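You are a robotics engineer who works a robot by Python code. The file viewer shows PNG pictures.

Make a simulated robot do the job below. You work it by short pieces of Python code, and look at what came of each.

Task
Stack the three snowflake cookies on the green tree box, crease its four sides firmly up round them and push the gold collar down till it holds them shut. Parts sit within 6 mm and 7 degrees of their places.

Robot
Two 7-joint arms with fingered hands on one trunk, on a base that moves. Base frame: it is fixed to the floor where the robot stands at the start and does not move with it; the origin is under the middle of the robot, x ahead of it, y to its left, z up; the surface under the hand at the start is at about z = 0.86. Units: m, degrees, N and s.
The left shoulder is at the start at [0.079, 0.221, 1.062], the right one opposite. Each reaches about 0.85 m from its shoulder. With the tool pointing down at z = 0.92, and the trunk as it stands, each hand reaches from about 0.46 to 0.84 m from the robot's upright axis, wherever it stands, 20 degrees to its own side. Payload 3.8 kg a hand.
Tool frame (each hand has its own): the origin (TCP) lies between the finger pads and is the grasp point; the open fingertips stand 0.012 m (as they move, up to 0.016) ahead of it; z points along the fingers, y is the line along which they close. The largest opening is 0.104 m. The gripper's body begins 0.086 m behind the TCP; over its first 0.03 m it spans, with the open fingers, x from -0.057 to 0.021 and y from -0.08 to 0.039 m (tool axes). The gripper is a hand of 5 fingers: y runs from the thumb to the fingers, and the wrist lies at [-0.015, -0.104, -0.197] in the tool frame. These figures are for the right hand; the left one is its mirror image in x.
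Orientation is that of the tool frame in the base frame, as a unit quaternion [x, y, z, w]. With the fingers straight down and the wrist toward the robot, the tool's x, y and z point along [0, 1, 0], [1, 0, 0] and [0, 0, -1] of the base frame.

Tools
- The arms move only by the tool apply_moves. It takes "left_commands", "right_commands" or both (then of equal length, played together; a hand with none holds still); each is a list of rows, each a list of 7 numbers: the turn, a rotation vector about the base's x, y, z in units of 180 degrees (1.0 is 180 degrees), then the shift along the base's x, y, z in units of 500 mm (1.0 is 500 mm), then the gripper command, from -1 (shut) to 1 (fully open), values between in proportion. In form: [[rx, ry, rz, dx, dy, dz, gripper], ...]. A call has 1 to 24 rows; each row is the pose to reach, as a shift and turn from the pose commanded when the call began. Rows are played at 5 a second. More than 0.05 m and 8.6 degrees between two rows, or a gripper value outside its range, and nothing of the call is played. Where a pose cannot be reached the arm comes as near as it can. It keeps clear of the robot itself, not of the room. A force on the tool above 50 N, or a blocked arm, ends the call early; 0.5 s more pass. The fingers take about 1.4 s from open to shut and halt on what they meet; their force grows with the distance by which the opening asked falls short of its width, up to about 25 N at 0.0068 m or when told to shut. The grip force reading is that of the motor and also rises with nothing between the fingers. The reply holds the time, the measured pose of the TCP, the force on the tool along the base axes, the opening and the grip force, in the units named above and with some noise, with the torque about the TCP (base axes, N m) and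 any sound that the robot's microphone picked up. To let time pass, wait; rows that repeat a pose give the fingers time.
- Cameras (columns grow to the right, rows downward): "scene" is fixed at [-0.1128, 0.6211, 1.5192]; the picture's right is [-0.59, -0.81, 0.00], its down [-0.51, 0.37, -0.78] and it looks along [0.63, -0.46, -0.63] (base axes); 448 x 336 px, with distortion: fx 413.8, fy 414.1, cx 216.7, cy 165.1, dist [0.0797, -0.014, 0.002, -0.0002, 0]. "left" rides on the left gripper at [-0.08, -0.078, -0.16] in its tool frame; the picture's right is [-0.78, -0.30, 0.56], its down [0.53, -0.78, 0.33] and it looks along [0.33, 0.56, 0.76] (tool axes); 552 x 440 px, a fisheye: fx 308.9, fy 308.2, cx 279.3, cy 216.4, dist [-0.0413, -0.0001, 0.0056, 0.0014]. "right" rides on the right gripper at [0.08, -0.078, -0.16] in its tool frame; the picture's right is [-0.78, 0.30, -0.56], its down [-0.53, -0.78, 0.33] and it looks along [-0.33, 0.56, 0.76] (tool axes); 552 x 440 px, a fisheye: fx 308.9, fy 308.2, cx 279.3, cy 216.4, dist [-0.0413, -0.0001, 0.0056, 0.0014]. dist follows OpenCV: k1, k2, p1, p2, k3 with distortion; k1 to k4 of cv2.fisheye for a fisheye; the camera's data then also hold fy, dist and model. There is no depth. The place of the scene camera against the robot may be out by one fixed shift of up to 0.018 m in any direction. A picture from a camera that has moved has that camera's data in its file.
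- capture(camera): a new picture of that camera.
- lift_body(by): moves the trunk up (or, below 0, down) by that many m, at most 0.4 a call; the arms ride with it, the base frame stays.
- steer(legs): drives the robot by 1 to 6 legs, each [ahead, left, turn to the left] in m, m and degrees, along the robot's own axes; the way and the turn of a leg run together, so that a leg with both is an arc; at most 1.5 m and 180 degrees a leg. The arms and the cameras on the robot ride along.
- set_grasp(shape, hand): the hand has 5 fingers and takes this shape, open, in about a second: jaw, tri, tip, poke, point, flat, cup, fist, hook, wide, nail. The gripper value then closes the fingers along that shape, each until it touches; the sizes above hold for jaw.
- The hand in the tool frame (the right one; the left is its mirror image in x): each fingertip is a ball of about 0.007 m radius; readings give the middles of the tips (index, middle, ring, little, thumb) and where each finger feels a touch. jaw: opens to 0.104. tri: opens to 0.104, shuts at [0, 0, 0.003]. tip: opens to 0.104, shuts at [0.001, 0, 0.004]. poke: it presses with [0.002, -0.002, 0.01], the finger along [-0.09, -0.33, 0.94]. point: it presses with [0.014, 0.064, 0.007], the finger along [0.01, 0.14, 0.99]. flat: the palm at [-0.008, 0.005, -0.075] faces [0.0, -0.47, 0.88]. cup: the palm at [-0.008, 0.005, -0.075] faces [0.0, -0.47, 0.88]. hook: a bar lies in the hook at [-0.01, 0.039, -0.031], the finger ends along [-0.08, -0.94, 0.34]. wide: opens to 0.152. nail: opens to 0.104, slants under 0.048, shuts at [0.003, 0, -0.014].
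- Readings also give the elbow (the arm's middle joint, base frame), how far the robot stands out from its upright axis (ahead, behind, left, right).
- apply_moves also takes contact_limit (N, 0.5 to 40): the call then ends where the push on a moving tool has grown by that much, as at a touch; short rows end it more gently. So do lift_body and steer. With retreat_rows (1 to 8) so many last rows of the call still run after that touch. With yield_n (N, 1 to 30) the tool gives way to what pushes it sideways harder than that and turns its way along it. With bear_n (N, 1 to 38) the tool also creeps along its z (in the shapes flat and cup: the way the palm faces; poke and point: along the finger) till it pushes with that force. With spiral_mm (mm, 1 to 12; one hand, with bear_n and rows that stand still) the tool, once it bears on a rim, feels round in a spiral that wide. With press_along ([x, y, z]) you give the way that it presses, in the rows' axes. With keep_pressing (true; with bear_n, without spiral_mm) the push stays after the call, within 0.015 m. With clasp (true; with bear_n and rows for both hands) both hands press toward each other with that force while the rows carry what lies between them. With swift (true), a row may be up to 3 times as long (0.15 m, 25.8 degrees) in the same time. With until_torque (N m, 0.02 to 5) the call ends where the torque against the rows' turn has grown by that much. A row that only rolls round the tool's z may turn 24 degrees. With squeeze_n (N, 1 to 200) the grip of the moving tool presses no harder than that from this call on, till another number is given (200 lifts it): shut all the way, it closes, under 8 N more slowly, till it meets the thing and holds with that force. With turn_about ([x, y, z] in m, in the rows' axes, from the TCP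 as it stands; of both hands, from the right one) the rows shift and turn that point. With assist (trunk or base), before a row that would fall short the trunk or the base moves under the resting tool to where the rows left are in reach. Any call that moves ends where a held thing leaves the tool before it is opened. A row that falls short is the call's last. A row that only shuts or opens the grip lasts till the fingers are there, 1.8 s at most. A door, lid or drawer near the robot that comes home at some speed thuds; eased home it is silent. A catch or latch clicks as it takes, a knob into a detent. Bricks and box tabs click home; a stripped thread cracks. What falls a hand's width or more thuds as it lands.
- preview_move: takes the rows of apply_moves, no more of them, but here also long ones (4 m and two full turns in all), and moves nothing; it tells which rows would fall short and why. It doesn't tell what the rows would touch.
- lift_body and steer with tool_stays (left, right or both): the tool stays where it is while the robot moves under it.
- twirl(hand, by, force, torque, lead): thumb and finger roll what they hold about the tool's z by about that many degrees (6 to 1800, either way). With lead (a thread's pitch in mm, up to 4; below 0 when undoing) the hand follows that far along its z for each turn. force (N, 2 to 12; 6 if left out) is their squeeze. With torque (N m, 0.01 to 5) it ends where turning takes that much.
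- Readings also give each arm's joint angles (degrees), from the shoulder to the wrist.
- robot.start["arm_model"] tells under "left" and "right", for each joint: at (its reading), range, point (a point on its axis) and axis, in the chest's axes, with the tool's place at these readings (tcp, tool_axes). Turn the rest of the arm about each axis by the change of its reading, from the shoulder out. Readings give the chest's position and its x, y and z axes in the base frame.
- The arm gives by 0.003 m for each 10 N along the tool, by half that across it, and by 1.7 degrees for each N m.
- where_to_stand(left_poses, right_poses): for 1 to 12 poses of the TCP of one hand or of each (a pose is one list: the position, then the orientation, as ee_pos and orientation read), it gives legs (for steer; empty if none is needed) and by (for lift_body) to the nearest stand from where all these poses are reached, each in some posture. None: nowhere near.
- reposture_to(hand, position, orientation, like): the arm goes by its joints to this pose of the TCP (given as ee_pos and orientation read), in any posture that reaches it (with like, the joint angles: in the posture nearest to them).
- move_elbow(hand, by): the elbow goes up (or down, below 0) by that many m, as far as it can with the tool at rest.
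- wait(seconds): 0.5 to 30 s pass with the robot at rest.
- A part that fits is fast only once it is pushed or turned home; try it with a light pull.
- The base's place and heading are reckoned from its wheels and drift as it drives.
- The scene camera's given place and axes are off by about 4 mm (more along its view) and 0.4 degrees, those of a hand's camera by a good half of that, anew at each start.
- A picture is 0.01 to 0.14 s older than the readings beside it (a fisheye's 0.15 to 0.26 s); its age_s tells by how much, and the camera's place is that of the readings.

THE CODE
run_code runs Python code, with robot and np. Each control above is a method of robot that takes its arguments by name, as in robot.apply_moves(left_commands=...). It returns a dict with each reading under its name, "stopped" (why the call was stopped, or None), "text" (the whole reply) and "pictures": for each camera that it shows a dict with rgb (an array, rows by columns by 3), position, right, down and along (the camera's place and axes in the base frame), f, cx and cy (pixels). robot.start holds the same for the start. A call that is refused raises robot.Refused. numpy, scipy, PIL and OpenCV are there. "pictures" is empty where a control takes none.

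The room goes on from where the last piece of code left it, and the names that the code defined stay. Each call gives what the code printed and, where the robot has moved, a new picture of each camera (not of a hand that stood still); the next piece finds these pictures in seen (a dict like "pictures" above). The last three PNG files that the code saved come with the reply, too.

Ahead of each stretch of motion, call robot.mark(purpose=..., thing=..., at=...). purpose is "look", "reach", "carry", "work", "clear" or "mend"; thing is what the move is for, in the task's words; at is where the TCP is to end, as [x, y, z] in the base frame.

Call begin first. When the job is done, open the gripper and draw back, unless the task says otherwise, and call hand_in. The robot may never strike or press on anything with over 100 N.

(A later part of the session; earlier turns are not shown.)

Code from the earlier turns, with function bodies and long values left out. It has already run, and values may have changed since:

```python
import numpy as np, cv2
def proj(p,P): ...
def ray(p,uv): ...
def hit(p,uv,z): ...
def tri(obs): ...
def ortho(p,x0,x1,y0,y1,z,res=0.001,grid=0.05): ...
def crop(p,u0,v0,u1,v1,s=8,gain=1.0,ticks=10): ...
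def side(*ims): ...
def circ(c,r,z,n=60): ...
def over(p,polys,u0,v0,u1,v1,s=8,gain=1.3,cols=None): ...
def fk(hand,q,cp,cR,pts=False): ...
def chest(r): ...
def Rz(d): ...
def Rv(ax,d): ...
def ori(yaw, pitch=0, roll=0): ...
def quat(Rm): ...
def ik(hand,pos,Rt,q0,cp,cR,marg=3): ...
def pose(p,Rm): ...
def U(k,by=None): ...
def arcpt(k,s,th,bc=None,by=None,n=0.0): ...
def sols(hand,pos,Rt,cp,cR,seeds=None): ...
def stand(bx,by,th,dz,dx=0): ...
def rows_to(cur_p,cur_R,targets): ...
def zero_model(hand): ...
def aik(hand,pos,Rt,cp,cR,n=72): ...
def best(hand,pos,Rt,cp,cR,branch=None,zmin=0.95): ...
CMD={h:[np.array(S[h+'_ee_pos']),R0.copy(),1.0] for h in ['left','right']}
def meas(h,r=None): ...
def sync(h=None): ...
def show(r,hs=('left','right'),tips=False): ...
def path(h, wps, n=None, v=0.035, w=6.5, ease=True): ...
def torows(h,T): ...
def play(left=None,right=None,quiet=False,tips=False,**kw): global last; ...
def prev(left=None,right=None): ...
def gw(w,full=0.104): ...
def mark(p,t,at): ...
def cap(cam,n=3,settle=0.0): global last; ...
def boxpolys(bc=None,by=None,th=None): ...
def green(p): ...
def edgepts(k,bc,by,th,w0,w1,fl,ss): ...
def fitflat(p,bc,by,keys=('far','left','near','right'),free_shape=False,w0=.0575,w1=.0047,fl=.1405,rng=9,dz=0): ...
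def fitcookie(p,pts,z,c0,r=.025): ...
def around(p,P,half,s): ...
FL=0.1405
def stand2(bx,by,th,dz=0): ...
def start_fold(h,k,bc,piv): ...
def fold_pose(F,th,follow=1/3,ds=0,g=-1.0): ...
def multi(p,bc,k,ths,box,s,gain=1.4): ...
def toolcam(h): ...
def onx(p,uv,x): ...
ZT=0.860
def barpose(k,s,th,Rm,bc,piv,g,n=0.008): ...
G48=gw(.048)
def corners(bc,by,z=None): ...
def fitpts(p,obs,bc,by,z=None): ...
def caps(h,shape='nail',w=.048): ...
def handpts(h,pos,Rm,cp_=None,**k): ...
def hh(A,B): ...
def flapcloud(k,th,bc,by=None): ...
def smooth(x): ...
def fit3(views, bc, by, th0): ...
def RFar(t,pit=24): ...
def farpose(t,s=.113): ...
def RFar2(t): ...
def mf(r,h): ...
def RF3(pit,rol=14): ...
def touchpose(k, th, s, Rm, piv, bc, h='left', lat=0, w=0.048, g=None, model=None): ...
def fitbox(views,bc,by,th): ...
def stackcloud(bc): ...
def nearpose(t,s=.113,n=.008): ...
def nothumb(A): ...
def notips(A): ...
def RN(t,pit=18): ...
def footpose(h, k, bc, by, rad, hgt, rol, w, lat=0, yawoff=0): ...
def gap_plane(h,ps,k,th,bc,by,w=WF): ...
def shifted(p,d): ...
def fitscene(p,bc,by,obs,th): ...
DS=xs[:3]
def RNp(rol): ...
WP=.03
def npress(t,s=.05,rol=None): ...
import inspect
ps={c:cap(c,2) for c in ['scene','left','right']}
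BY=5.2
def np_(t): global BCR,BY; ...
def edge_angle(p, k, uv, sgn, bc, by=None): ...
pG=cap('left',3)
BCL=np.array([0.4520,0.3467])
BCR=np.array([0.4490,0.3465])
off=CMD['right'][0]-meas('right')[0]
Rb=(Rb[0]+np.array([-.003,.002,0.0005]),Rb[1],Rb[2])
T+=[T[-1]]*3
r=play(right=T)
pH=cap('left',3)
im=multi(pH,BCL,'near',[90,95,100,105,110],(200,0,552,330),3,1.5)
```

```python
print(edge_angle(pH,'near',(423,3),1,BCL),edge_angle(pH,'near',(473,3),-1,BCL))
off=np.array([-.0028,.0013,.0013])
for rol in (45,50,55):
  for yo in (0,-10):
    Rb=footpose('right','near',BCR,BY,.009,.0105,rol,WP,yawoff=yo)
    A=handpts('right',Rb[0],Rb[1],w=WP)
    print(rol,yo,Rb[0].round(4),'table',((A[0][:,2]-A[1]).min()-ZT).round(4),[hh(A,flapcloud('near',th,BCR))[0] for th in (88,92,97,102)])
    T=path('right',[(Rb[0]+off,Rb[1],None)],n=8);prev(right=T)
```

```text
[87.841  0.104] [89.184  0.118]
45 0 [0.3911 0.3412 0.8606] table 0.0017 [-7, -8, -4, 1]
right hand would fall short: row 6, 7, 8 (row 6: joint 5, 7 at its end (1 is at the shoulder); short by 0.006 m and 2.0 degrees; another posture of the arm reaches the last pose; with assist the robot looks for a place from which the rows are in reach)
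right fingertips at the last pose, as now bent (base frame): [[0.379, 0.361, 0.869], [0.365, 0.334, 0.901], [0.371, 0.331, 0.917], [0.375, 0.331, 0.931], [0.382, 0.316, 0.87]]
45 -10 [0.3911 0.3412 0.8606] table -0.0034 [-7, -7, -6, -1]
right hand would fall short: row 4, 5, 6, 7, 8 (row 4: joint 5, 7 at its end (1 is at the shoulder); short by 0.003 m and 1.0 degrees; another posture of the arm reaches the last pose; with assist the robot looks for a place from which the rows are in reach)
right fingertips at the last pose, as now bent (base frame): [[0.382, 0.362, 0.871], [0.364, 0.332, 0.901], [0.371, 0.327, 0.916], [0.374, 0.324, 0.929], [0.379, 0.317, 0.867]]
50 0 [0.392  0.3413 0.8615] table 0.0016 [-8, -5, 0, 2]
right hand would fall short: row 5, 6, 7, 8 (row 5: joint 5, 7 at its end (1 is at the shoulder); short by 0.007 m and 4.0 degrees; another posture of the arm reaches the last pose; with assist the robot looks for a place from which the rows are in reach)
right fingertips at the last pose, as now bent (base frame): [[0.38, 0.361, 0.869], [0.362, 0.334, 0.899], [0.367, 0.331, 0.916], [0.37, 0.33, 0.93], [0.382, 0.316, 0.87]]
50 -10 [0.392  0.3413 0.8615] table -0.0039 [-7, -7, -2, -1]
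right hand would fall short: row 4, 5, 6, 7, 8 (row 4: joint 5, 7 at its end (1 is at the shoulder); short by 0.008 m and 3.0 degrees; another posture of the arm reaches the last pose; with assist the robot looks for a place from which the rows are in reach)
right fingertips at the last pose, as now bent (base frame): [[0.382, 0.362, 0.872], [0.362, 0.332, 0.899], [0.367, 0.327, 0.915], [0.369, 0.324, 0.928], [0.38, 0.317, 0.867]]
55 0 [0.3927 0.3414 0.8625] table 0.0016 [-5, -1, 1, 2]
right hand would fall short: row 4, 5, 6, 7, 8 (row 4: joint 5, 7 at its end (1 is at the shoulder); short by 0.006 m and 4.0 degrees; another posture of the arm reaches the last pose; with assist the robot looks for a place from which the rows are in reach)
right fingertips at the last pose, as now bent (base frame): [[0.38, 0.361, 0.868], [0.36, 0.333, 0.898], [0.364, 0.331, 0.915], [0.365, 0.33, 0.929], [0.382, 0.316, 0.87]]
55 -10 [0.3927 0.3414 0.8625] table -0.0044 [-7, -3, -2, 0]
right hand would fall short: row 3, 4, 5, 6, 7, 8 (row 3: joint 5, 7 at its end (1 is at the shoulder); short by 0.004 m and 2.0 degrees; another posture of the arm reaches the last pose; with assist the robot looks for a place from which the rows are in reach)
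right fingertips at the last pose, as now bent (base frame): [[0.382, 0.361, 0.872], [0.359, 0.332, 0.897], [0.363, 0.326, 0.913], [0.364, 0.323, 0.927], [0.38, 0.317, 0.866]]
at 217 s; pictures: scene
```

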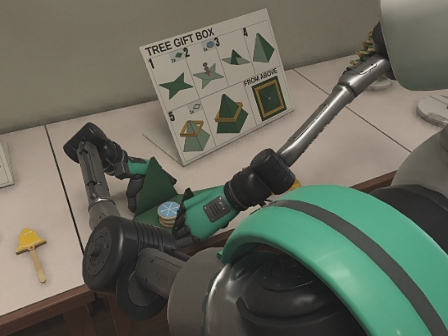

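```python
def Rside(k,rol,yawoff=0,by=None):
    by=BY if by is None else by
    return Rv(np.cross([0,0,1],U(k,by)),rol)@ori(by+yawoff)
PT=np.array([0,0,-.014])
def tipat(P,Rm):return np.array(P)-Rm@PT
RH=Rside('right',20)
PH=arcpt('right',.04,0,BCR);PH[2]=ZT+.0015+.007+.003
hold=(tipat(PH,RH),RH,G48)
Rm1=Rv([0,1,0],-22)@Rv([1,0,0],10)@ori(65)
Rm2=Rv([0,1,0],-8)@Rv([1,0,0],20)@ori(30)
W=[([0.352,0.295,0.897],Rm1,None),([0.385,0.245,0.892],Rm2,gw(.04)),(hold[0]+[-.012,0,.016],RH,G48),hold]
TRh=path('right',W,n=18)
Lnow=handpts('left',*meas('left'),w=.04)
for q in TRh:
    A=handpts('right',q[0]-off,q[1],w=(q[2]+1)*.052)
    print(q[0].round(4),'table',((A[0][:,2]-A[1]).min()-ZT).round(4),[hh(A,flapcloud('near',th,BCR))[0] for th in (75,82,89)],hh(A,flapcloud('far',90,BCR))[0],hh(A,Lnow)[0])
prev(right=TRh)
def RFp(rol):return Rv(np.cross([0,0,1],U('far')),rol)@ori(BY-90)
def fpress(t,s=.05,rol=None):
    rol=9+ 6*smooth((t-95)/35) if rol is None else rol
    return touchpose('far',t,s,RFp(rol),[0,0,-.014],BCL,h='left',w=WP)
AH=handpts('right',hold[0],hold[1],w=.048)
for t in (90,100,110,120,130,138):
    q,c=fpress(t);A=handpts('left',q[0],q[1],w=WP);print(t,q[0].round(4),c.round(3),hh(A,AH),hh(A,flapcloud('near',88,BCL))[0],hh(AH,flapcloud('far',t,BCL))[0])
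prev(left=[fpress(t)[0] for t in (90,100,110,120,130,138)])
```

```text
[0.3587 0.3411 0.8945] table 0.035 [-8, -7, 2] 121 94
[0.3555 0.3299 0.8955] table 0.0334 [-14, -7, 2] 122 100
[0.3535 0.3192 0.8962] table 0.0316 [-12, -7, 2] 121 108
[0.3524 0.309  0.8967] table 0.0299 [-8, -7, 0] 120 116
[0.352  0.2995 0.897 ] table 0.028 [-5, 0, 8] 119 115
[0.3523 0.2903 0.897 ] table 0.0266 [0, 8, 13] 119 114
[0.3544 0.2804 0.8967] table 0.0256 [-7, 3, 12] 120 114
[0.3584 0.2702 0.8962] table 0.0245 [1, 0, 6] 121 115
[0.3637 0.2607 0.8954] table 0.0236 [14, 12, 12] 115 110
[0.3701 0.2527 0.8944] table 0.0228 [26, 24, 22] 107 102
[0.3772 0.2472 0.8933] table 0.0221 [37, 35, 33] 99 95
[0.3847 0.245  0.8921] table 0.0216 [45, 43, 42] 92 87
[0.3936 0.2459 0.8905] table 0.0226 [50, 48, 46] 81 77
[0.4053 0.248  0.8883] table 0.0231 [52, 52, 53] 69 63
[0.4193 0.2505 0.8846] table 0.0225 [46, 46, 46] 58 49
[0.4351 0.2523 0.879 ] table 0.0202 [43, 43, 42] 49 38
[0.4489 0.2527 0.8711] table 0.0141 [38, 38, 38] 42 32
[0.4575 0.2527 0.8583] table 0.0013 [36, 36, 36] 36 30
every row is in reach
right fingertips at the last pose, as now bent (base frame): [[0.483, 0.25, 0.87], [0.459, 0.225, 0.899], [0.458, 0.208, 0.9], [0.458, 0.194, 0.903], [0.439, 0.245, 0.872]]
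90 [0.519  0.3528 0.8972] [-0.006  0.009 -0.093] (46, array([-0.003,  0.05 , -0.031]), array([ 0.004,  0.051, -0.048])) 111 37
100 [0.5085 0.3518 0.898 ] [-0.     0.037 -0.013] (44, array([-0.003,  0.05 , -0.031]), array([ 0.004,  0.051, -0.048])) 106 37
110 [0.4994 0.351  0.8973] [-0.     0.037 -0.013] (42, array([-0.003,  0.05 , -0.031]), array([ 0.005,  0.048, -0.053])) 102 37
120 [0.4905 0.3502 0.8953] [-0.     0.037 -0.013] (41, array([-0.003,  0.05 , -0.031]), array([ 0.008,  0.028, -0.078])) 93 37
130 [0.4823 0.3495 0.8918] [-0.     0.037 -0.013] (40, array([-0.003,  0.05 , -0.031]), array([ 0.008,  0.028, -0.078])) 85 37
138 [0.4764 0.3489 0.8879] [-0.     0.037 -0.013] (40, array([-0.003,  0.05 , -0.031]), array([ 0.008,  0.028, -0.078])) 79 37
every row is in reach
left fingertips at the last pose, as now bent (base frame): [[0.48, 0.319, 0.9], [0.496, 0.351, 0.929], [0.513, 0.356, 0.933], [0.525, 0.358, 0.937], [0.476, 0.373, 0.901]]
at 217 s; pictures: scene
```

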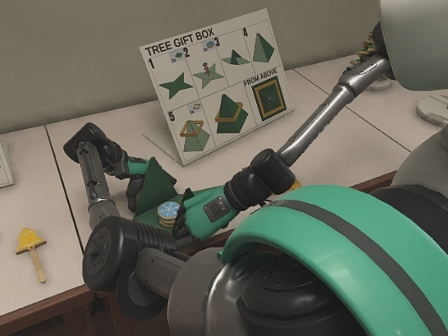

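```python
Rm1=Rv([0,1,0],-26)@Rv([1,0,0],10)@ori(68)
Rm2=Rv([0,1,0],-10)@Rv([1,0,0],22)@ori(32)
W=[([0.336,0.295,0.897],Rm1,None),([0.372,0.232,0.892],Rm2,gw(.04)),(hold[0]+[-.014,-.003,.016],RH,G48),hold]
TRh=path('right',W,n=17)
cl=[]
for q in TRh:
    A=handpts('right',q[0]-off,q[1],w=(q[2]+1)*.052)
    cl.append([hh(A,flapcloud('near',th,BCR))[0] for th in (75,82,89)]+[hh(A,Lnow)[0]])
print(np.array(cl).T)
cl=np.array(cl);assert cl[3:,1:].min()>=3 and cl[4:,0].min()>=0
prev(right=TRh)
mark('reach','right side of the tree box',hold[0])
r=play(right=TRh+[TRh[-1]],tips=True)
```

```text
[[ -6  -8  -6   3  13  12  10  21  33  43  50  55  59  55  47  40  36]
 [ -6   0   5  10  21  23  18  23  33  42  49  54  58  55  47  40  36]
 [  5  12  16  20  28  32  26  27  34  42  48  53  57  55  47  40  36]
 [ 97 110 124 134 134 133 134 130 122 115 107  93  77  60  44  35  30]]
every row is in reach
right fingertips at the last pose, as now bent (base frame): [[0.483, 0.25, 0.87], [0.459, 0.225, 0.899], [0.458, 0.208, 0.9], [0.458, 0.194, 0.903], [0.439, 0.245, 0.872]]
t 221.2 stopped None
right pos [0.4609 0.2491 0.8573] err [ 3.4 -3.6 -1. ] rot [0.2 0.2 0. ] F [-0.1, -0.2, 2.0] w 0.0482 gf 0.0 q [34.2, 30.6, -50.7, 104.0, -155.0, 61.7, -121.5] el [0.1545, -0.0934, 1.0071]
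   tips [[0.0015, 0.0312, -0.0138], [-0.0085, -0.004, -0.0485], [-0.0253, -0.0079, -0.0555], [-0.0354, -0.0082, -0.0615], [0.001, -0.0318, -0.0136]]
    right_touch: [-, -, -, -, [-0.0024, -0.0262, -0.0058]] | right joints allow a turn about the tool's z of: [340.0, -40.0]
at 221 s; pictures: scene, right
```

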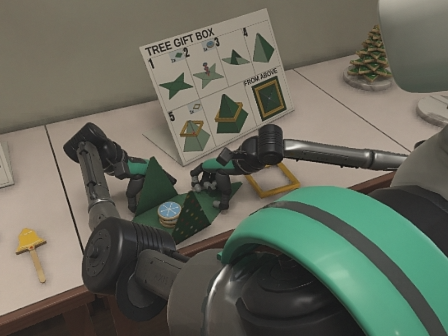

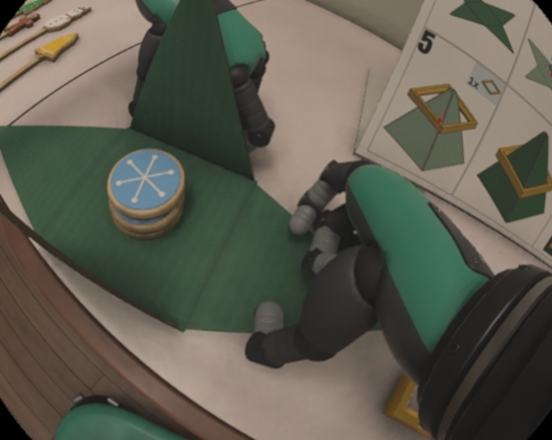

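```python
mark('work','tree box',hold[0])
r=play(right=[tuple(CMD['right'])]*3,bear_n=6,press_along=[0,0,-1],keep_pressing=True,tips=True)
pL=cap('left',3);pR=cap('right',3)
im=multi(pL,BCL,'near',[80,85,90],(200,0,552,330),3,1.5);im.save('c12l.png')
polys=boxpolys(BCR,BY,th={'far':90,'near':86})+[circ(BCR,.025,ZT+z) for z in (.0325,.0015)]
im=over(pR,polys,0,90,300,350,4,1.6);im.save('c12r.png')
```

```text
t 221.9 stopped None
right pos [0.4607 0.2491 0.8571] err [0. 0. 0.] rot [0.3 0.2 0. ] F [-2.2, 0.1, 5.7] w 0.048 gf 0.1 q [34.2, 30.6, -50.8, 103.9, -155.1, 61.4, -121.4] el [0.1545, -0.0934, 1.0071]
   tips [[0.0015, 0.0312, -0.0138], [-0.0085, -0.004, -0.0485], [-0.0253, -0.0079, -0.0555], [-0.0354, -0.0082, -0.0615], [0.001, -0.0318, -0.0136]]
    left_mean force: [-0.04, -0.02, 0.28] | right_mean force: [-0.86, -0.37, 4.71] | right_still pressing with: 6 | right_touch: [-, -, -, -, [-0.0022, -0.0256, -0.0064]] | right joints allow a turn about the tool's z of: [340.0, -40.0]
at 222 s; pictures: scene, c12l.png, c12r.png
```

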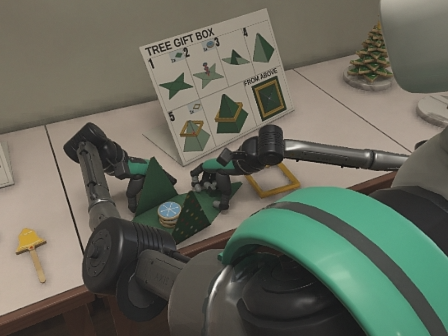

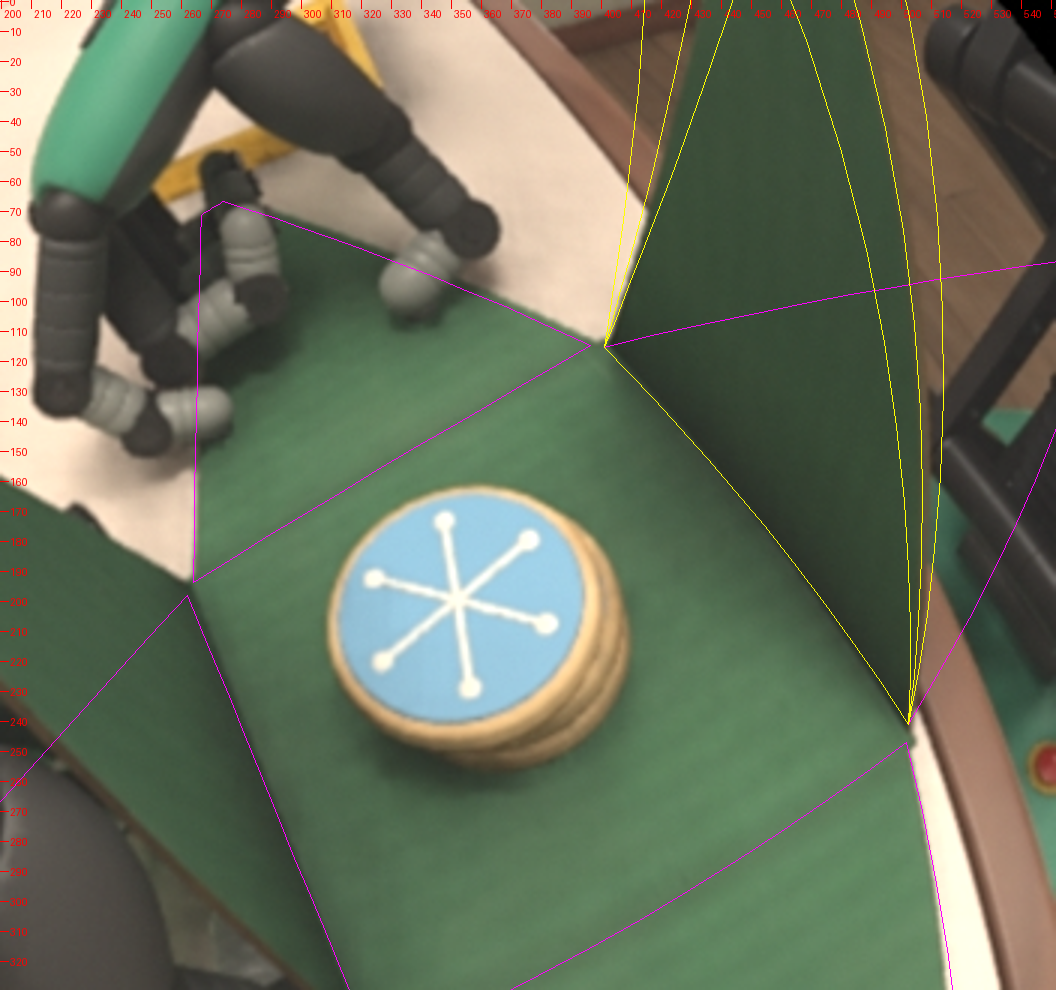

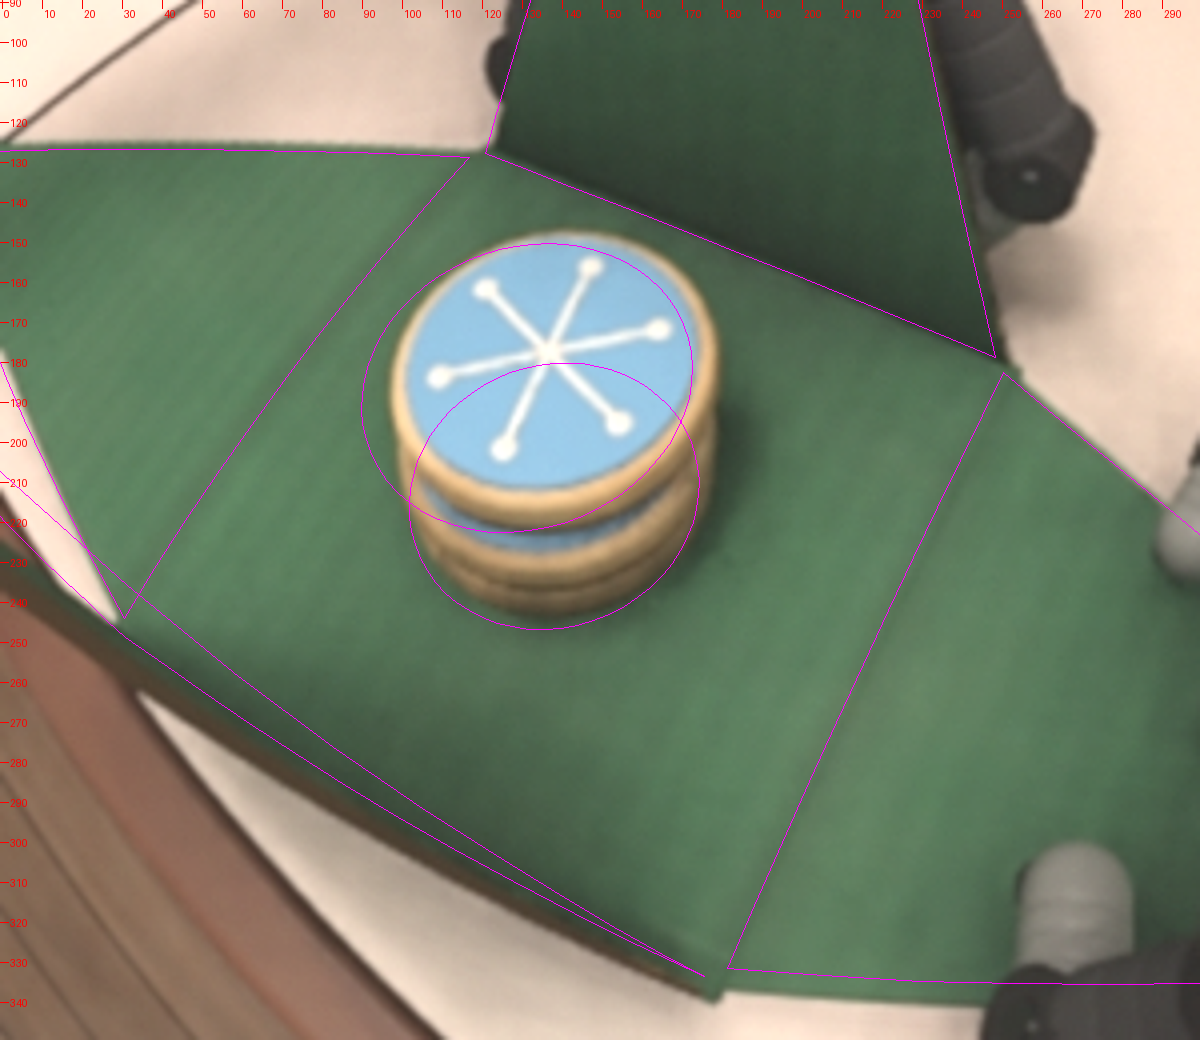

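```python
Rt=Rv(U('left'),1.5)@CMD['right'][1]
Pt=CMD['right'][0]+CMD['right'][1]@np.array([0,-.026,-.007])-Rt@np.array([0,-.026,-.007])
print((Rt@np.array([0,.026,-.007]))[2]-(Rt@np.array([0,-.026,-.007]))[2])
r=play(right=[(Pt,Rt,CMD['right'][2])]*4,bear_n=9,press_along=[0,0,-1],keep_pressing=True)
offL=np.array([.002,.0024,.0019])
def fp(t):
    q=fpress(t)[0];return (q[0]+offL,q[1],q[2])
W=[fp(92),fp(103),fp(114),fp(122),fp(128)]
T=path('left',W,n=13)
print([q[0].round(3) for q in T])
mark('work','far side of the tree box',T[-1][0])
r=play(left=T+[T[-1]]*2)
pL=cap('left',3);pR=cap('right',3)
polys=boxpolys(BCR,BY,th={'far':128,'near':84})+[circ(BCR,.025,ZT+z) for z in (.0325,.0015)]
im=over(pR,polys,0,0,330,350,3,1.6);im.save('c13r.png')
```

```text
-0.0013612013120093986
t 223.2 stopped None
right pos [0.4614 0.2496 0.8569] err [0. 0. 0.] rot [ 0.2 -0.2  0. ] F [-1.2, -0.2, 8.6] w 0.048 gf 0.1 q [35.0, 30.2, -50.8, 103.0, -153.5, 62.3, -121.9] el [0.1585, -0.0902, 1.0084]
    left_mean force: [0.61, 0.29, -0.16] | right_mean force: [-0.55, -0.33, 8.35] | right_still pressing with: 9 | right_touch: [[-0.0035, 0.0268, -0.0082], -, -, -, [-0.0019, -0.0263, -0.006]] | right joints allow a turn about the tool's z of: [160.0, -40.0]
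[array([0.517, 0.356, 0.866]), array([0.517, 0.355, 0.876]), array([0.517, 0.355, 0.885]), array([0.517, 0.355, 0.892]), array([0.517, 0.355, 0.896]), array([0.517, 0.355, 0.899]), array([0.515, 0.355, 0.9  ]), array([0.507, 0.354, 0.9  ]), array([0.502, 0.353, 0.899]), array([0.497, 0.353, 0.899]), array([0.493, 0.353, 0.897]), array([0.488, 0.352, 0.896]), array([0.486, 0.352, 0.894])]
t 225.1 stopped stopped in row 8 (left hand): the held thing left the tool; the commanded pose is now the measured one
left pos [0.5154 0.3524 0.8967] err [0. 0. 0.] rot [0. 0. 0.] F [-0.6, 0.7, -0.2] w 0.0302 gf 0.0 q [60.2, 13.5, -38.8, 49.7, 76.0, -88.3, -65.3] el [0.2312, 0.5302, 1.0841]
    right_still pressing with: 9 | right_touch: [[-0.0039, 0.0273, -0.0083], -, -, -, [-0.0036, -0.0258, -0.0062]] | left joints allow a turn about the tool's z of: [10.0, -180.0] | stopped in row 8 (left hand): the held thing left the tool; the commanded pose is now the measured one
at 225 s; pictures: scene, left, c13r.png
```

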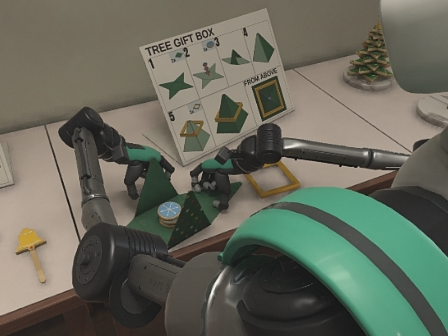

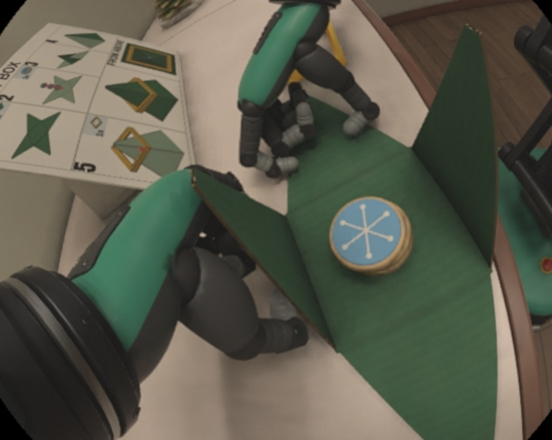

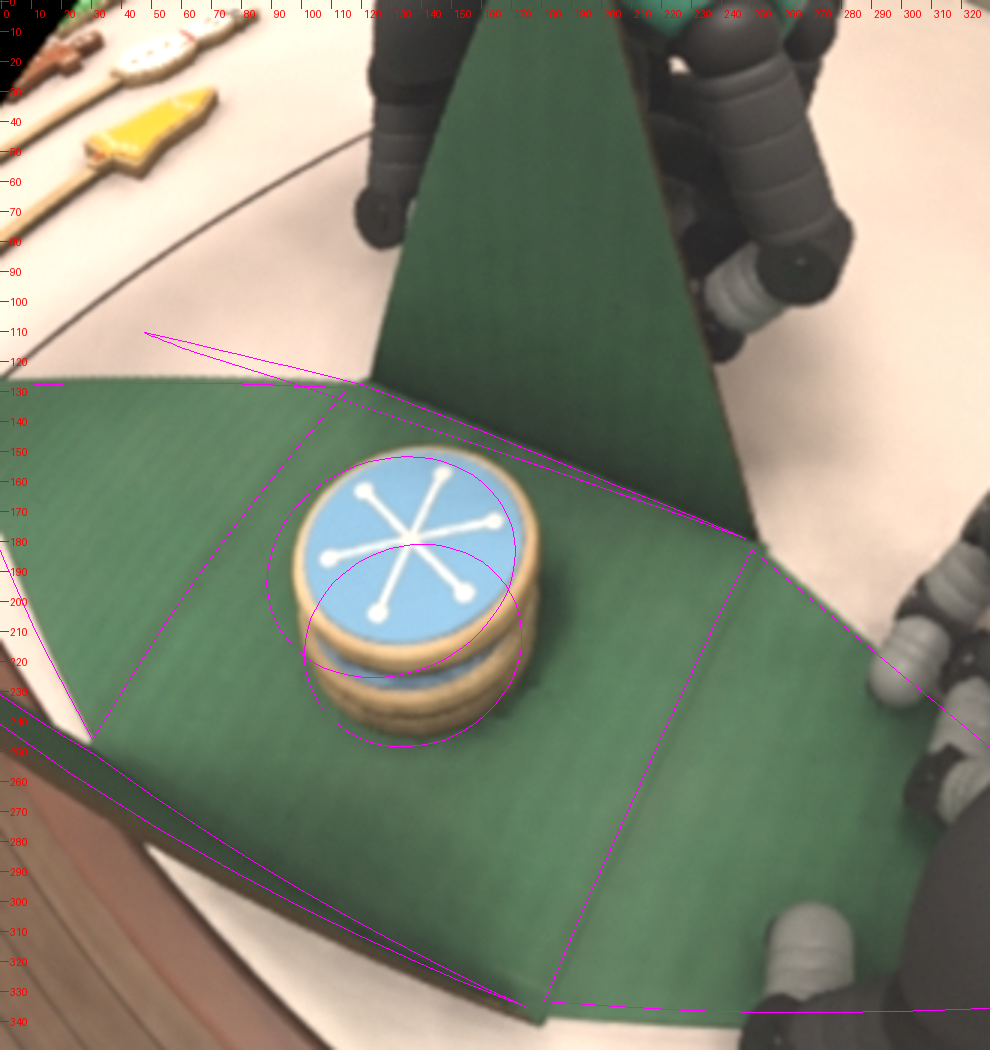

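```python
CMD['left'][2]=gw(WP)
offL=np.array([.001,.001,.001])
T=path('left',[fp(103),fp(114),fp(122),fp(128)],n=7)
r=play(left=T+[T[-1]]*2)
pL=cap('left',3);pR=cap('right',3)
polys=boxpolys(BCR,BY,th={'far':128,'near':84})+[circ(BCR,.025,ZT+z) for z in (.0325,.0015)]
im=over(pR,polys,0,0,330,350,3,1.6);im.save('c14r.png')
```

```text
t 228.1 stopped None
left pos [0.4859 0.35   0.8922] err [ 1.1 -0.6 -1.4] rot [-0.   0.1  0.1] F [0.7, 0.3, 0.6] w 0.0297 gf 0.1 q [57.3, 14.7, -38.2, 53.6, 77.7, -92.1, -60.2] el [0.2234, 0.5373, 1.071]
    left_mean force: [0.52, 0.01, 0.4] | left_touch: [-, -, -, -, [-0.0079, -0.0176, -0.0082]] | right_mean force: [-0.25, -0.53, 8.73] | right_still pressing with: 9 | right_touch: [[-0.0042, 0.0271, -0.0076], -, -, -, [-0.0029, -0.0267, -0.0057]] | left joints allow a turn about the tool's z of: [20.0, -140.0]
at 228 s; pictures: scene, left, c14r.png
```

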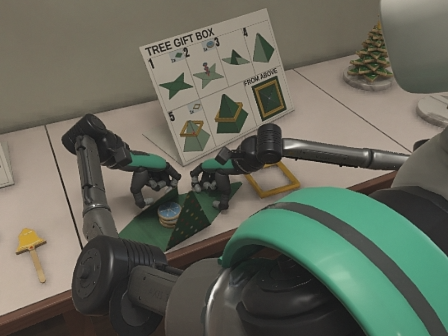

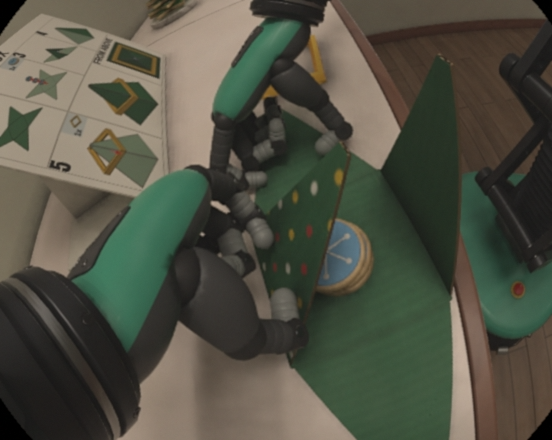

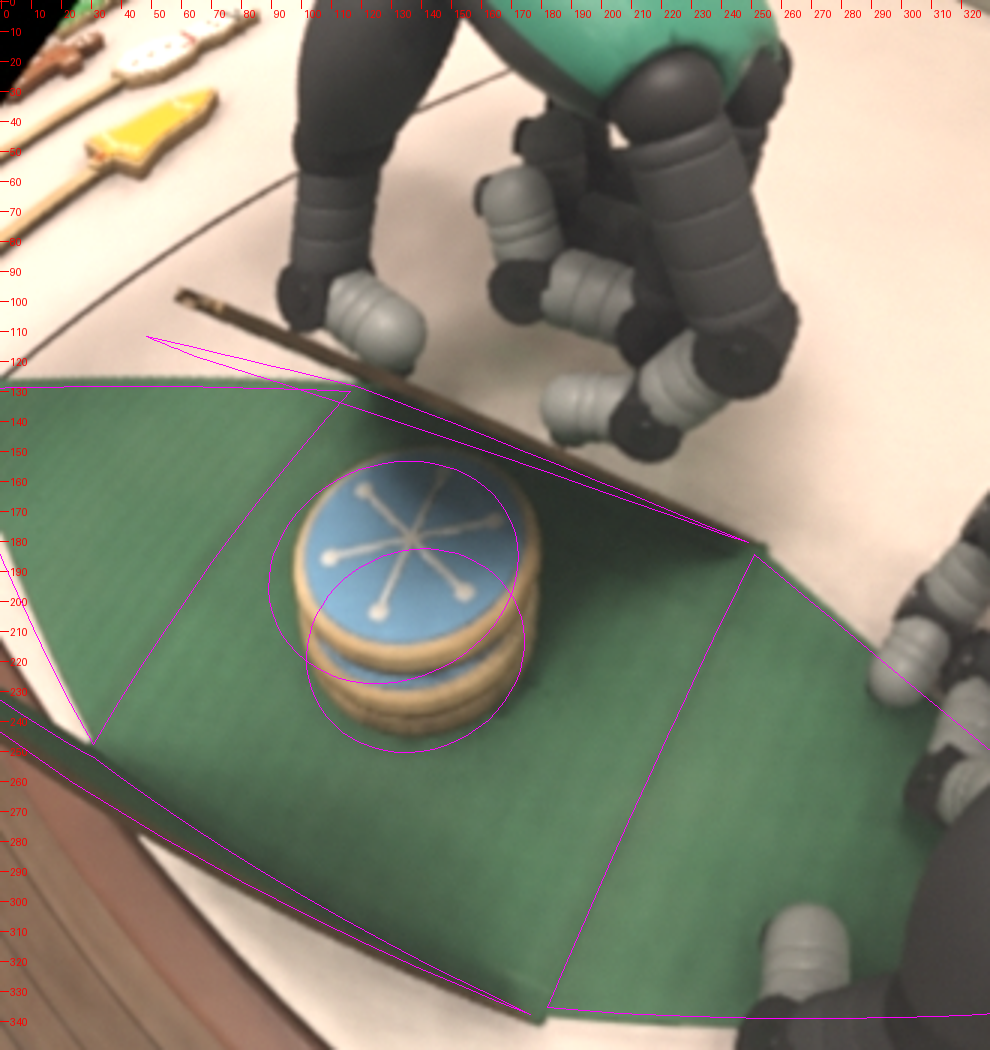

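```python
T=[fp(t) for t in (130,132,133.5,135,136,137)]
r=play(left=T+[T[-1]]*3)
pR0=pR;pL=cap('left',3);pR=cap('right',3)
polys=boxpolys(BCR,BY,th={'far':134,'near':84})+[circ(BCR,.025,ZT+z) for z in (.0325,.0015)]
im=side(over(pR0,[],60,110,220,270,4,1.8),over(pR,[],60,110,220,270,4,1.8));im.save('c15r.png')
im=over(pR,polys,0,0,330,350,3,1.6);im.save('c15r2.png')
```

```text
t 230.1 stopped None
left pos [0.479  0.3507 0.8882] err [ 0.9  0.7 -1.2] rot [0.  0.1 0.1] F [0.2, 0.0, 0.7] w 0.0312 gf 0.1 q [55.6, 15.7, -38.0, 56.2, 77.7, -91.8, -59.4] el [0.2199, 0.544, 1.0637]
    left_mean force: [0.57, 0.69, 0.91] | left_touch: [[-0.006, 0.0179, -0.0066], -, -, -, -] | right_mean force: [-2.02, -0.99, 9.09] | right_still pressing with: 9 | right_touch: [[-0.004, 0.0268, -0.007], -, -, -, [-0.0023, -0.0262, -0.0059]] | left joints allow a turn about the tool's z of: [20.0, -140.0]
at 230 s; pictures: scene, left, c15r.png, c15r2.png
```

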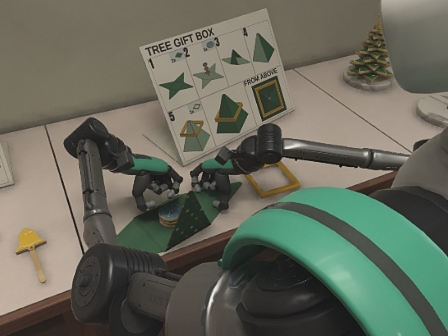

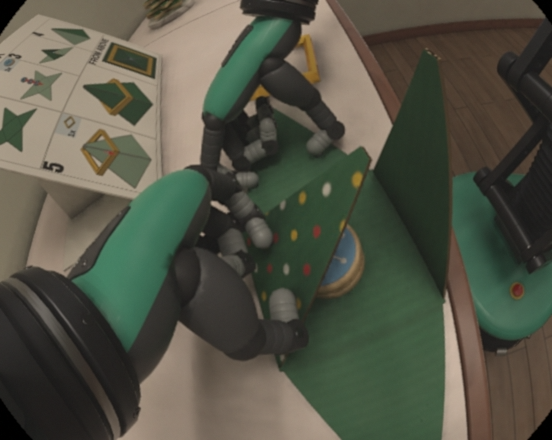

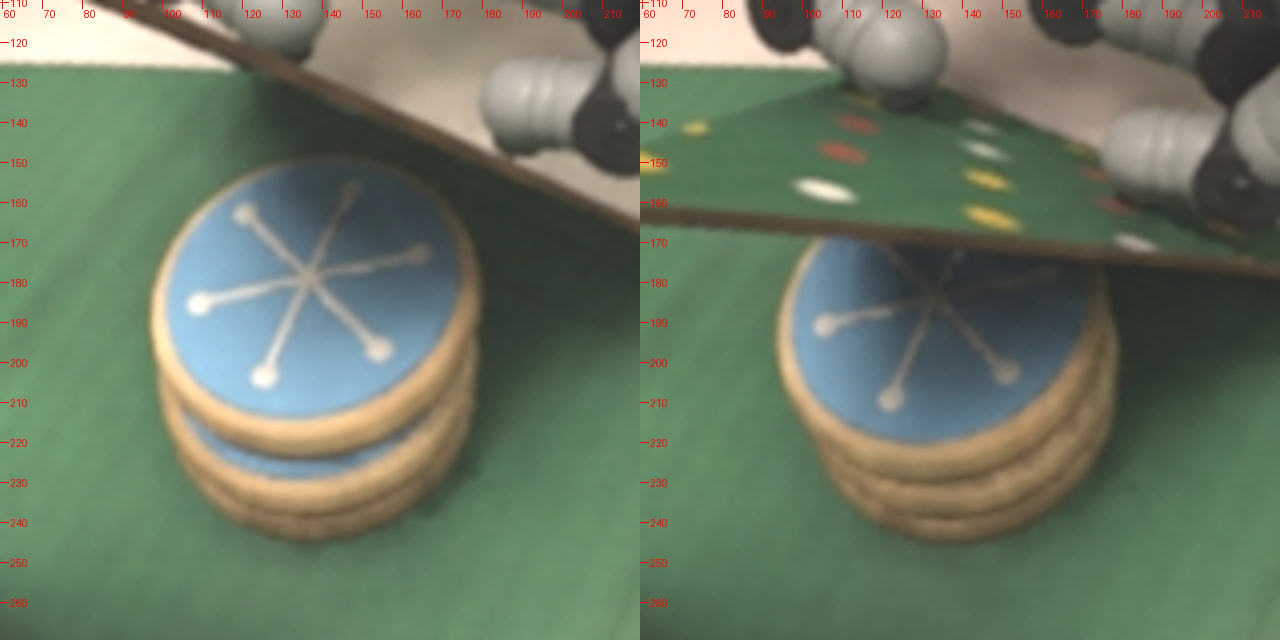

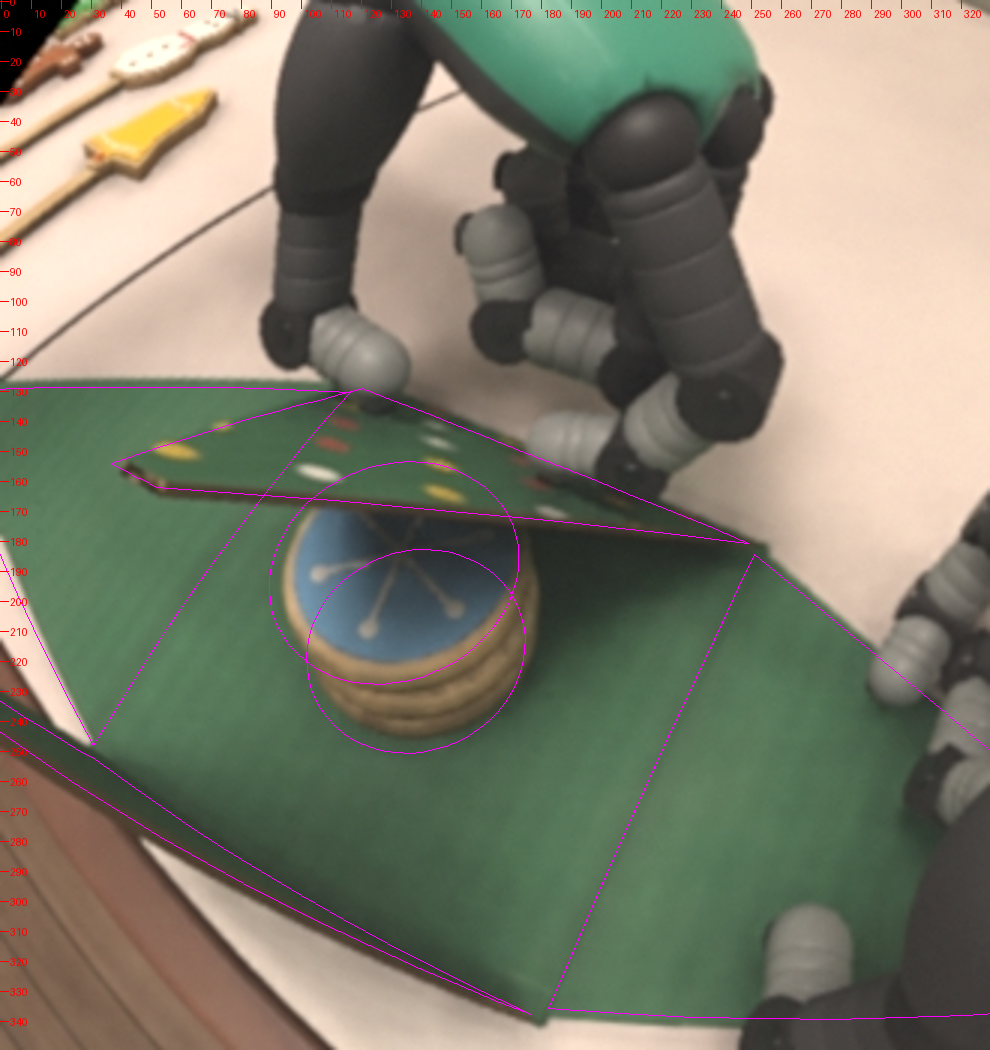

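```python
r=robot.wait(seconds=20);last=r;print(r['t'],mf(r,'left'),mf(r,'right'))
pR2=cap('right',3);pL2=cap('left',3)
im=side(over(pR,[],60,110,220,270,3,1.8),over(pR2,[],60,110,220,270,3,1.8));im.save('c16r.png')
im=over(pH,[],225,0,345,85,9,1.3);im.save('c16c.png')
```

```text
250.1 [0.57 0.11 0.61] [-1.19 -0.8   8.87]
at 250 s; pictures: scene, c16r.png, c16c.png
```

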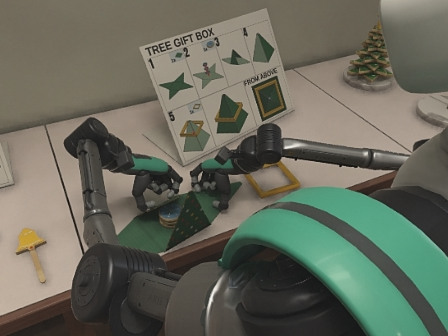

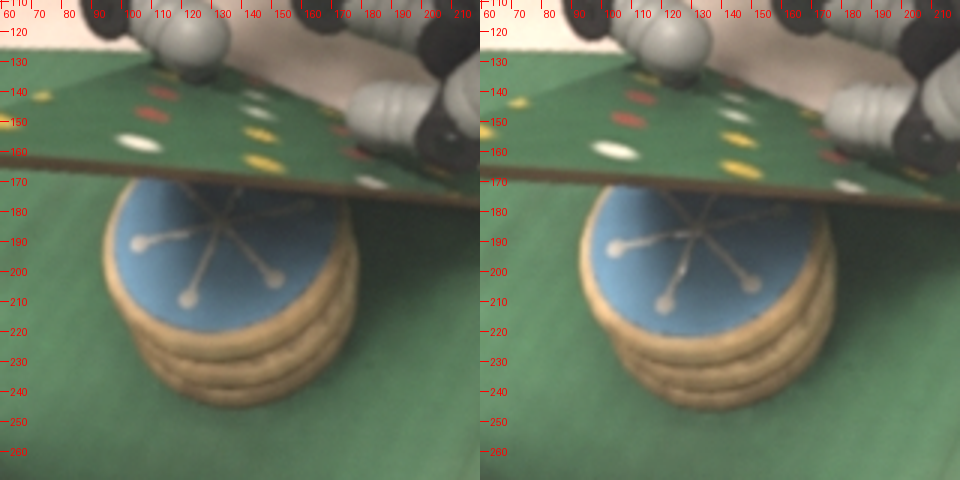

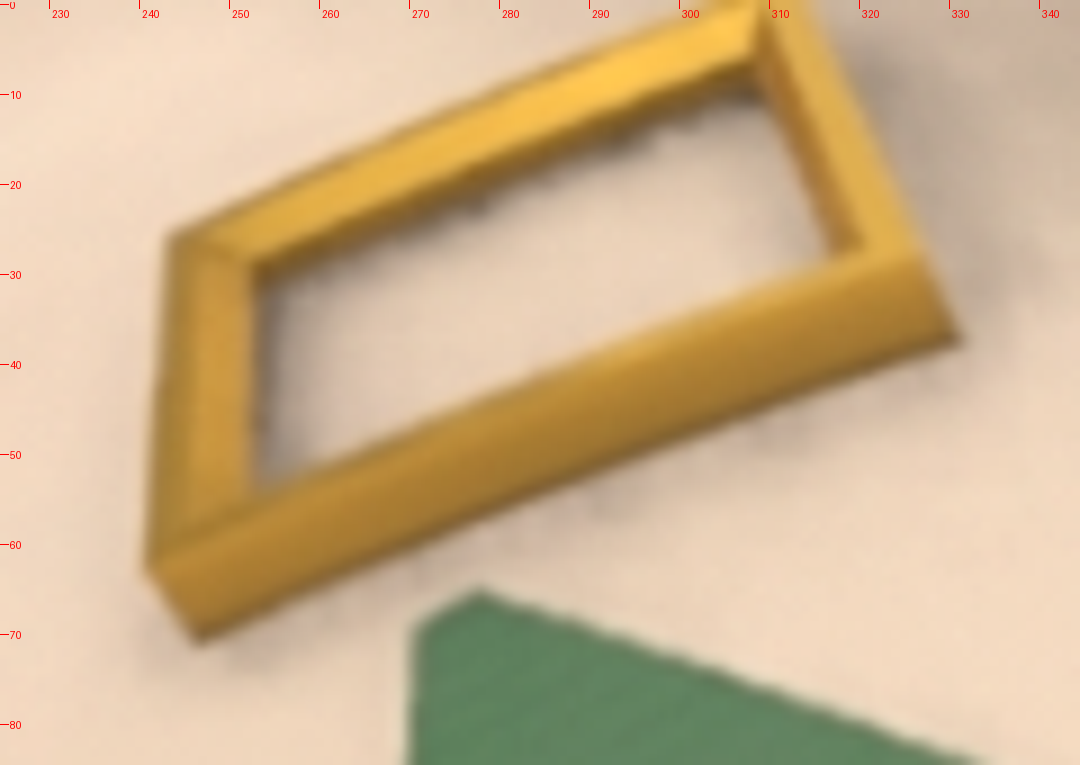

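```python
for z in (ZT,ZT+.0015):
    print(hit(pH,[(246.5,71.3),(331.5,37.7),(270.5,69),(277.7,65)],z))
print(hit(pH,[(240.5,62.5),(243,25.5),(327,28)],ZT+.011))
print(arcpt('right',FL,0,BCL),arcpt('right',FL,0,BCR))
print('fit R',fitflat(pR2,BCR,BY,keys=('left','right')))
print('fit L',fitflat(pL2,BCL,BY,keys=('left','right')), fitflat(pH,BCL,BY,keys=('left','right')))
ps=cap('scene',4)
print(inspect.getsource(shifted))
im=over(shifted(ps,DS),boxpolys(BCL,BY,th={'far':135,'near':84}),100,130,320,270,5,1.4);im.save('c17.png')
```

```text
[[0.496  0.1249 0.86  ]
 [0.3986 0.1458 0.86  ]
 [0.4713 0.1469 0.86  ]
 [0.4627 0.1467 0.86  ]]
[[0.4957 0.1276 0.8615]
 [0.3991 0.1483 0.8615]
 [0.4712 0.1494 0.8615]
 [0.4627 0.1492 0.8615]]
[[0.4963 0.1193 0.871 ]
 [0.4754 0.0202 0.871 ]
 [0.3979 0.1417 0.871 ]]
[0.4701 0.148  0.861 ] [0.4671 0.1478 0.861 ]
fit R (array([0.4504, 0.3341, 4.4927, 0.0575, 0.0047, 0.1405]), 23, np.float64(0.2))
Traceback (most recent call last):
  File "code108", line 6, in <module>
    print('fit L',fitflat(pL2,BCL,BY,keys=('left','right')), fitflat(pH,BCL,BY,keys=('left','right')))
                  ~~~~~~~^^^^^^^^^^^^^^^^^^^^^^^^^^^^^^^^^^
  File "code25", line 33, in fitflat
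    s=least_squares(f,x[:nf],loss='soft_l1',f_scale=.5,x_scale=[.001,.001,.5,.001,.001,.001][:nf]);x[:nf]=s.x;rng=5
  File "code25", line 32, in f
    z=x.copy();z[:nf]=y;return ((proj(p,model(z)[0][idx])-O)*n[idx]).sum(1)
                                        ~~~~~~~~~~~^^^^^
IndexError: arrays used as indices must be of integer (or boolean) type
at 250 s; pictures: none, as the robot has not moved
```

```python
SC=.1265;W0=.032
def tippose(k,bc,by,hgt,yo=0,sc=SC,w=W0):
    P=np.r_[bc,0]+U(k,by)*(.059+sc+.007);P[2]=ZT-.0065+hgt
    return (P,ori(by+yo),gw(w))
hl=tippose('left',BCL,BY,.018);hr=tippose('right',BCR,BY,.022,-6)
print(hl[0],hr[0])
RL1=Rv(np.cross([0,0,1],U('far')),6)@ori(-62);RL2=ori(-25)
W=[fp(120),fp(100),(fp(84)[0]+[0.002,0.006,0],fp(84)[1],None),([0.535,0.435,0.90],RL1,None),([0.487,0.52,0.893],RL2,gw(W0)),hl]
TL=path('left',W,n=23)
TR=[tuple(CMD['right'])]*7+path('right',[(CMD['right'][0]+[0.001,-.012,.016],None,None),((CMD['right'][0]+hr[0])/2+[0,-.01,.02],Rside('right',7,-4),gw(.036)),hr],n=12)
TR+=[TR[-1]]*4
out=[]
for a,b in zip(TL,TR):
    A=handpts('left',a[0],a[1],w=(a[2]+1)*.052);B=handpts('right',b[0],b[1],w=(b[2]+1)*.052)
    out.append([hh(A,B)[0],hh(A,flapcloud('far',80,BCL))[0],hh(A,flapcloud('far',85,BCL))[0],hh(A,flapcloud('near',84,BCL))[0],hh(B,flapcloud('near',84,BCR))[0],round(((A[0][:,2]-A[1]).min()-ZT)*1000),round(((B[0][:,2]-B[1]).min()-ZT)*1000)])
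print(np.array(out).T)
print(np.array([a[0] for a in TL]).round(3))
prev(left=TL,right=TR)
```

```text
[0.4346 0.5384 0.8715] [0.4664 0.1548 0.8755]
[[ 43  48  58  70  85 102 120 137 157 178 190 190 189 187 184 181 179 178 175 169 164 159 156]
 [-11 -10  -6  -4  -2   3  15  28  36  44  53  63  72  81  89  96 102 108 114 119 124 127 129]
 [-11 -13   4   6   8  13  22  34  42  49  57  65  74  82  90  97 103 108 114 119 124 127 129]
 [ 96 113 130 129 131 134 138 140 140 140 140 139 137 135 131 126 121 116 110 105  98  93  90]
 [ 38  38  38  38  38  38  38  43  53  61  68  74  81  83  82  82  82  83  84  84  84  84  84]
 [ 40  44  41  41  42  42  43  43  43  43  42  42  41  40  39  38  36  33  30  26  22  18  17]
 [  0   0   0   0   0   0   0   6  15  20  23  26  29  30  31  30  26  23  21  21  21  21  21]]
[[0.49  0.351 0.896]
 [0.509 0.353 0.899]
 [0.535 0.36  0.896]
 [0.535 0.372 0.896]
 [0.535 0.387 0.897]
 [0.535 0.404 0.899]
 [0.535 0.421 0.9  ]
 [0.535 0.436 0.9  ]
 [0.533 0.449 0.9  ]
 [0.53  0.462 0.899]
 [0.524 0.475 0.899]
 [0.517 0.487 0.898]
 [0.509 0.498 0.897]
 [0.501 0.508 0.896]
 [0.493 0.515 0.894]
 [0.486 0.521 0.893]
 [0.479 0.525 0.891]
 [0.471 0.529 0.888]
 [0.463 0.533 0.885]
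 [0.454 0.536 0.881]
 [0.445 0.538 0.877]
 [0.438 0.538 0.873]
 [0.435 0.538 0.872]]
every row is in reach
left fingertips at the last pose, as now bent (base frame): [[0.458, 0.538, 0.885], [0.431, 0.547, 0.918], [0.426, 0.563, 0.925], [0.424, 0.574, 0.932], [0.413, 0.534, 0.886]]
right fingertips at the last pose, as now bent (base frame): [[0.497, 0.155, 0.885], [0.462, 0.146, 0.919], [0.459, 0.13, 0.926], [0.457, 0.118, 0.933], [0.434, 0.156, 0.885]]
at 250 s; pictures: scene
```

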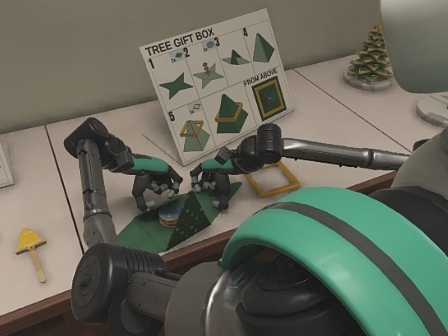

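```python
rel=[fp(132),fp(121),fp(107),fp(93)]
sv=[x.copy() if hasattr(x,'copy') else x for x in CMD['left']]
CMD['left']=list(fp(93))
rest=path('left',[(fp(84)[0]+[0.003,0.010,0],fp(84)[1],None),([0.533,0.435,0.90],RL1,None),([0.487,0.52,0.893],RL2,gw(W0)),hl],n=18)
CMD['left']=sv
TL=rel+rest+[rest[-1]]*2
mark('reach','left and right sides of the tree box',hl[0])
r=play(left=TL,right=TR+[TR[-1]],tips=True)
pL=cap('left',3);pR=cap('right',3)
im=over(pL,boxpolys(BCL,BY,th={'far':82,'near':84}),130,100,552,400,2,1.4);im.save('c18l.png')
im=over(pR,boxpolys(BCR,BY,th={'far':82,'near':84}),0,60,430,440,2,1.4);im.save('c18r.png')
```

```text
t 255.4 stopped None
left pos [0.4362 0.5387 0.87  ] err [ 1.6  0.3 -1.5] rot [-0.4  0.1 -0. ] F [-0.3, 0.1, 0.5] w 0.0313 gf 0.0 q [13.5, 47.0, -19.9, 113.4, 28.0, -69.7, 35.4] el [0.0352, 0.6811, 1.023]
   tips [[-0.0018, 0.0226, -0.0139], [0.0092, -0.0038, -0.0474], [0.025, -0.0074, -0.0551], [0.0361, -0.0078, -0.0624], [-0.0007, -0.0236, -0.0147]]
right pos [0.4665 0.1543 0.8695] err [ 0.1 -0.5 -6. ] rot [-0.  -0.2 -0.1] F [0.2, -0.1, 0.4] w 0.032 gf 0.1 q [38.9, 36.6, -53.3, 108.8, -161.7, 79.4, -121.8] el [0.1674, -0.1173, 1.0298]
   tips [[0.0025, 0.023, -0.014], [-0.0093, -0.0043, -0.0475], [-0.0246, -0.0071, -0.0563], [-0.0368, -0.008, -0.0626], [0.0019, -0.0247, -0.0151]]
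    left_mean force: [0.02, 0.08, -0.08] | right_mean force: [0.16, 0.04, -0.37] | left joints allow a turn about the tool's z of: [200.0, -120.0] | right joints allow a turn about the tool's z of: [300.0, -40.0]
at 255 s; pictures: scene, right, left, c18l.png, c18r.png
```

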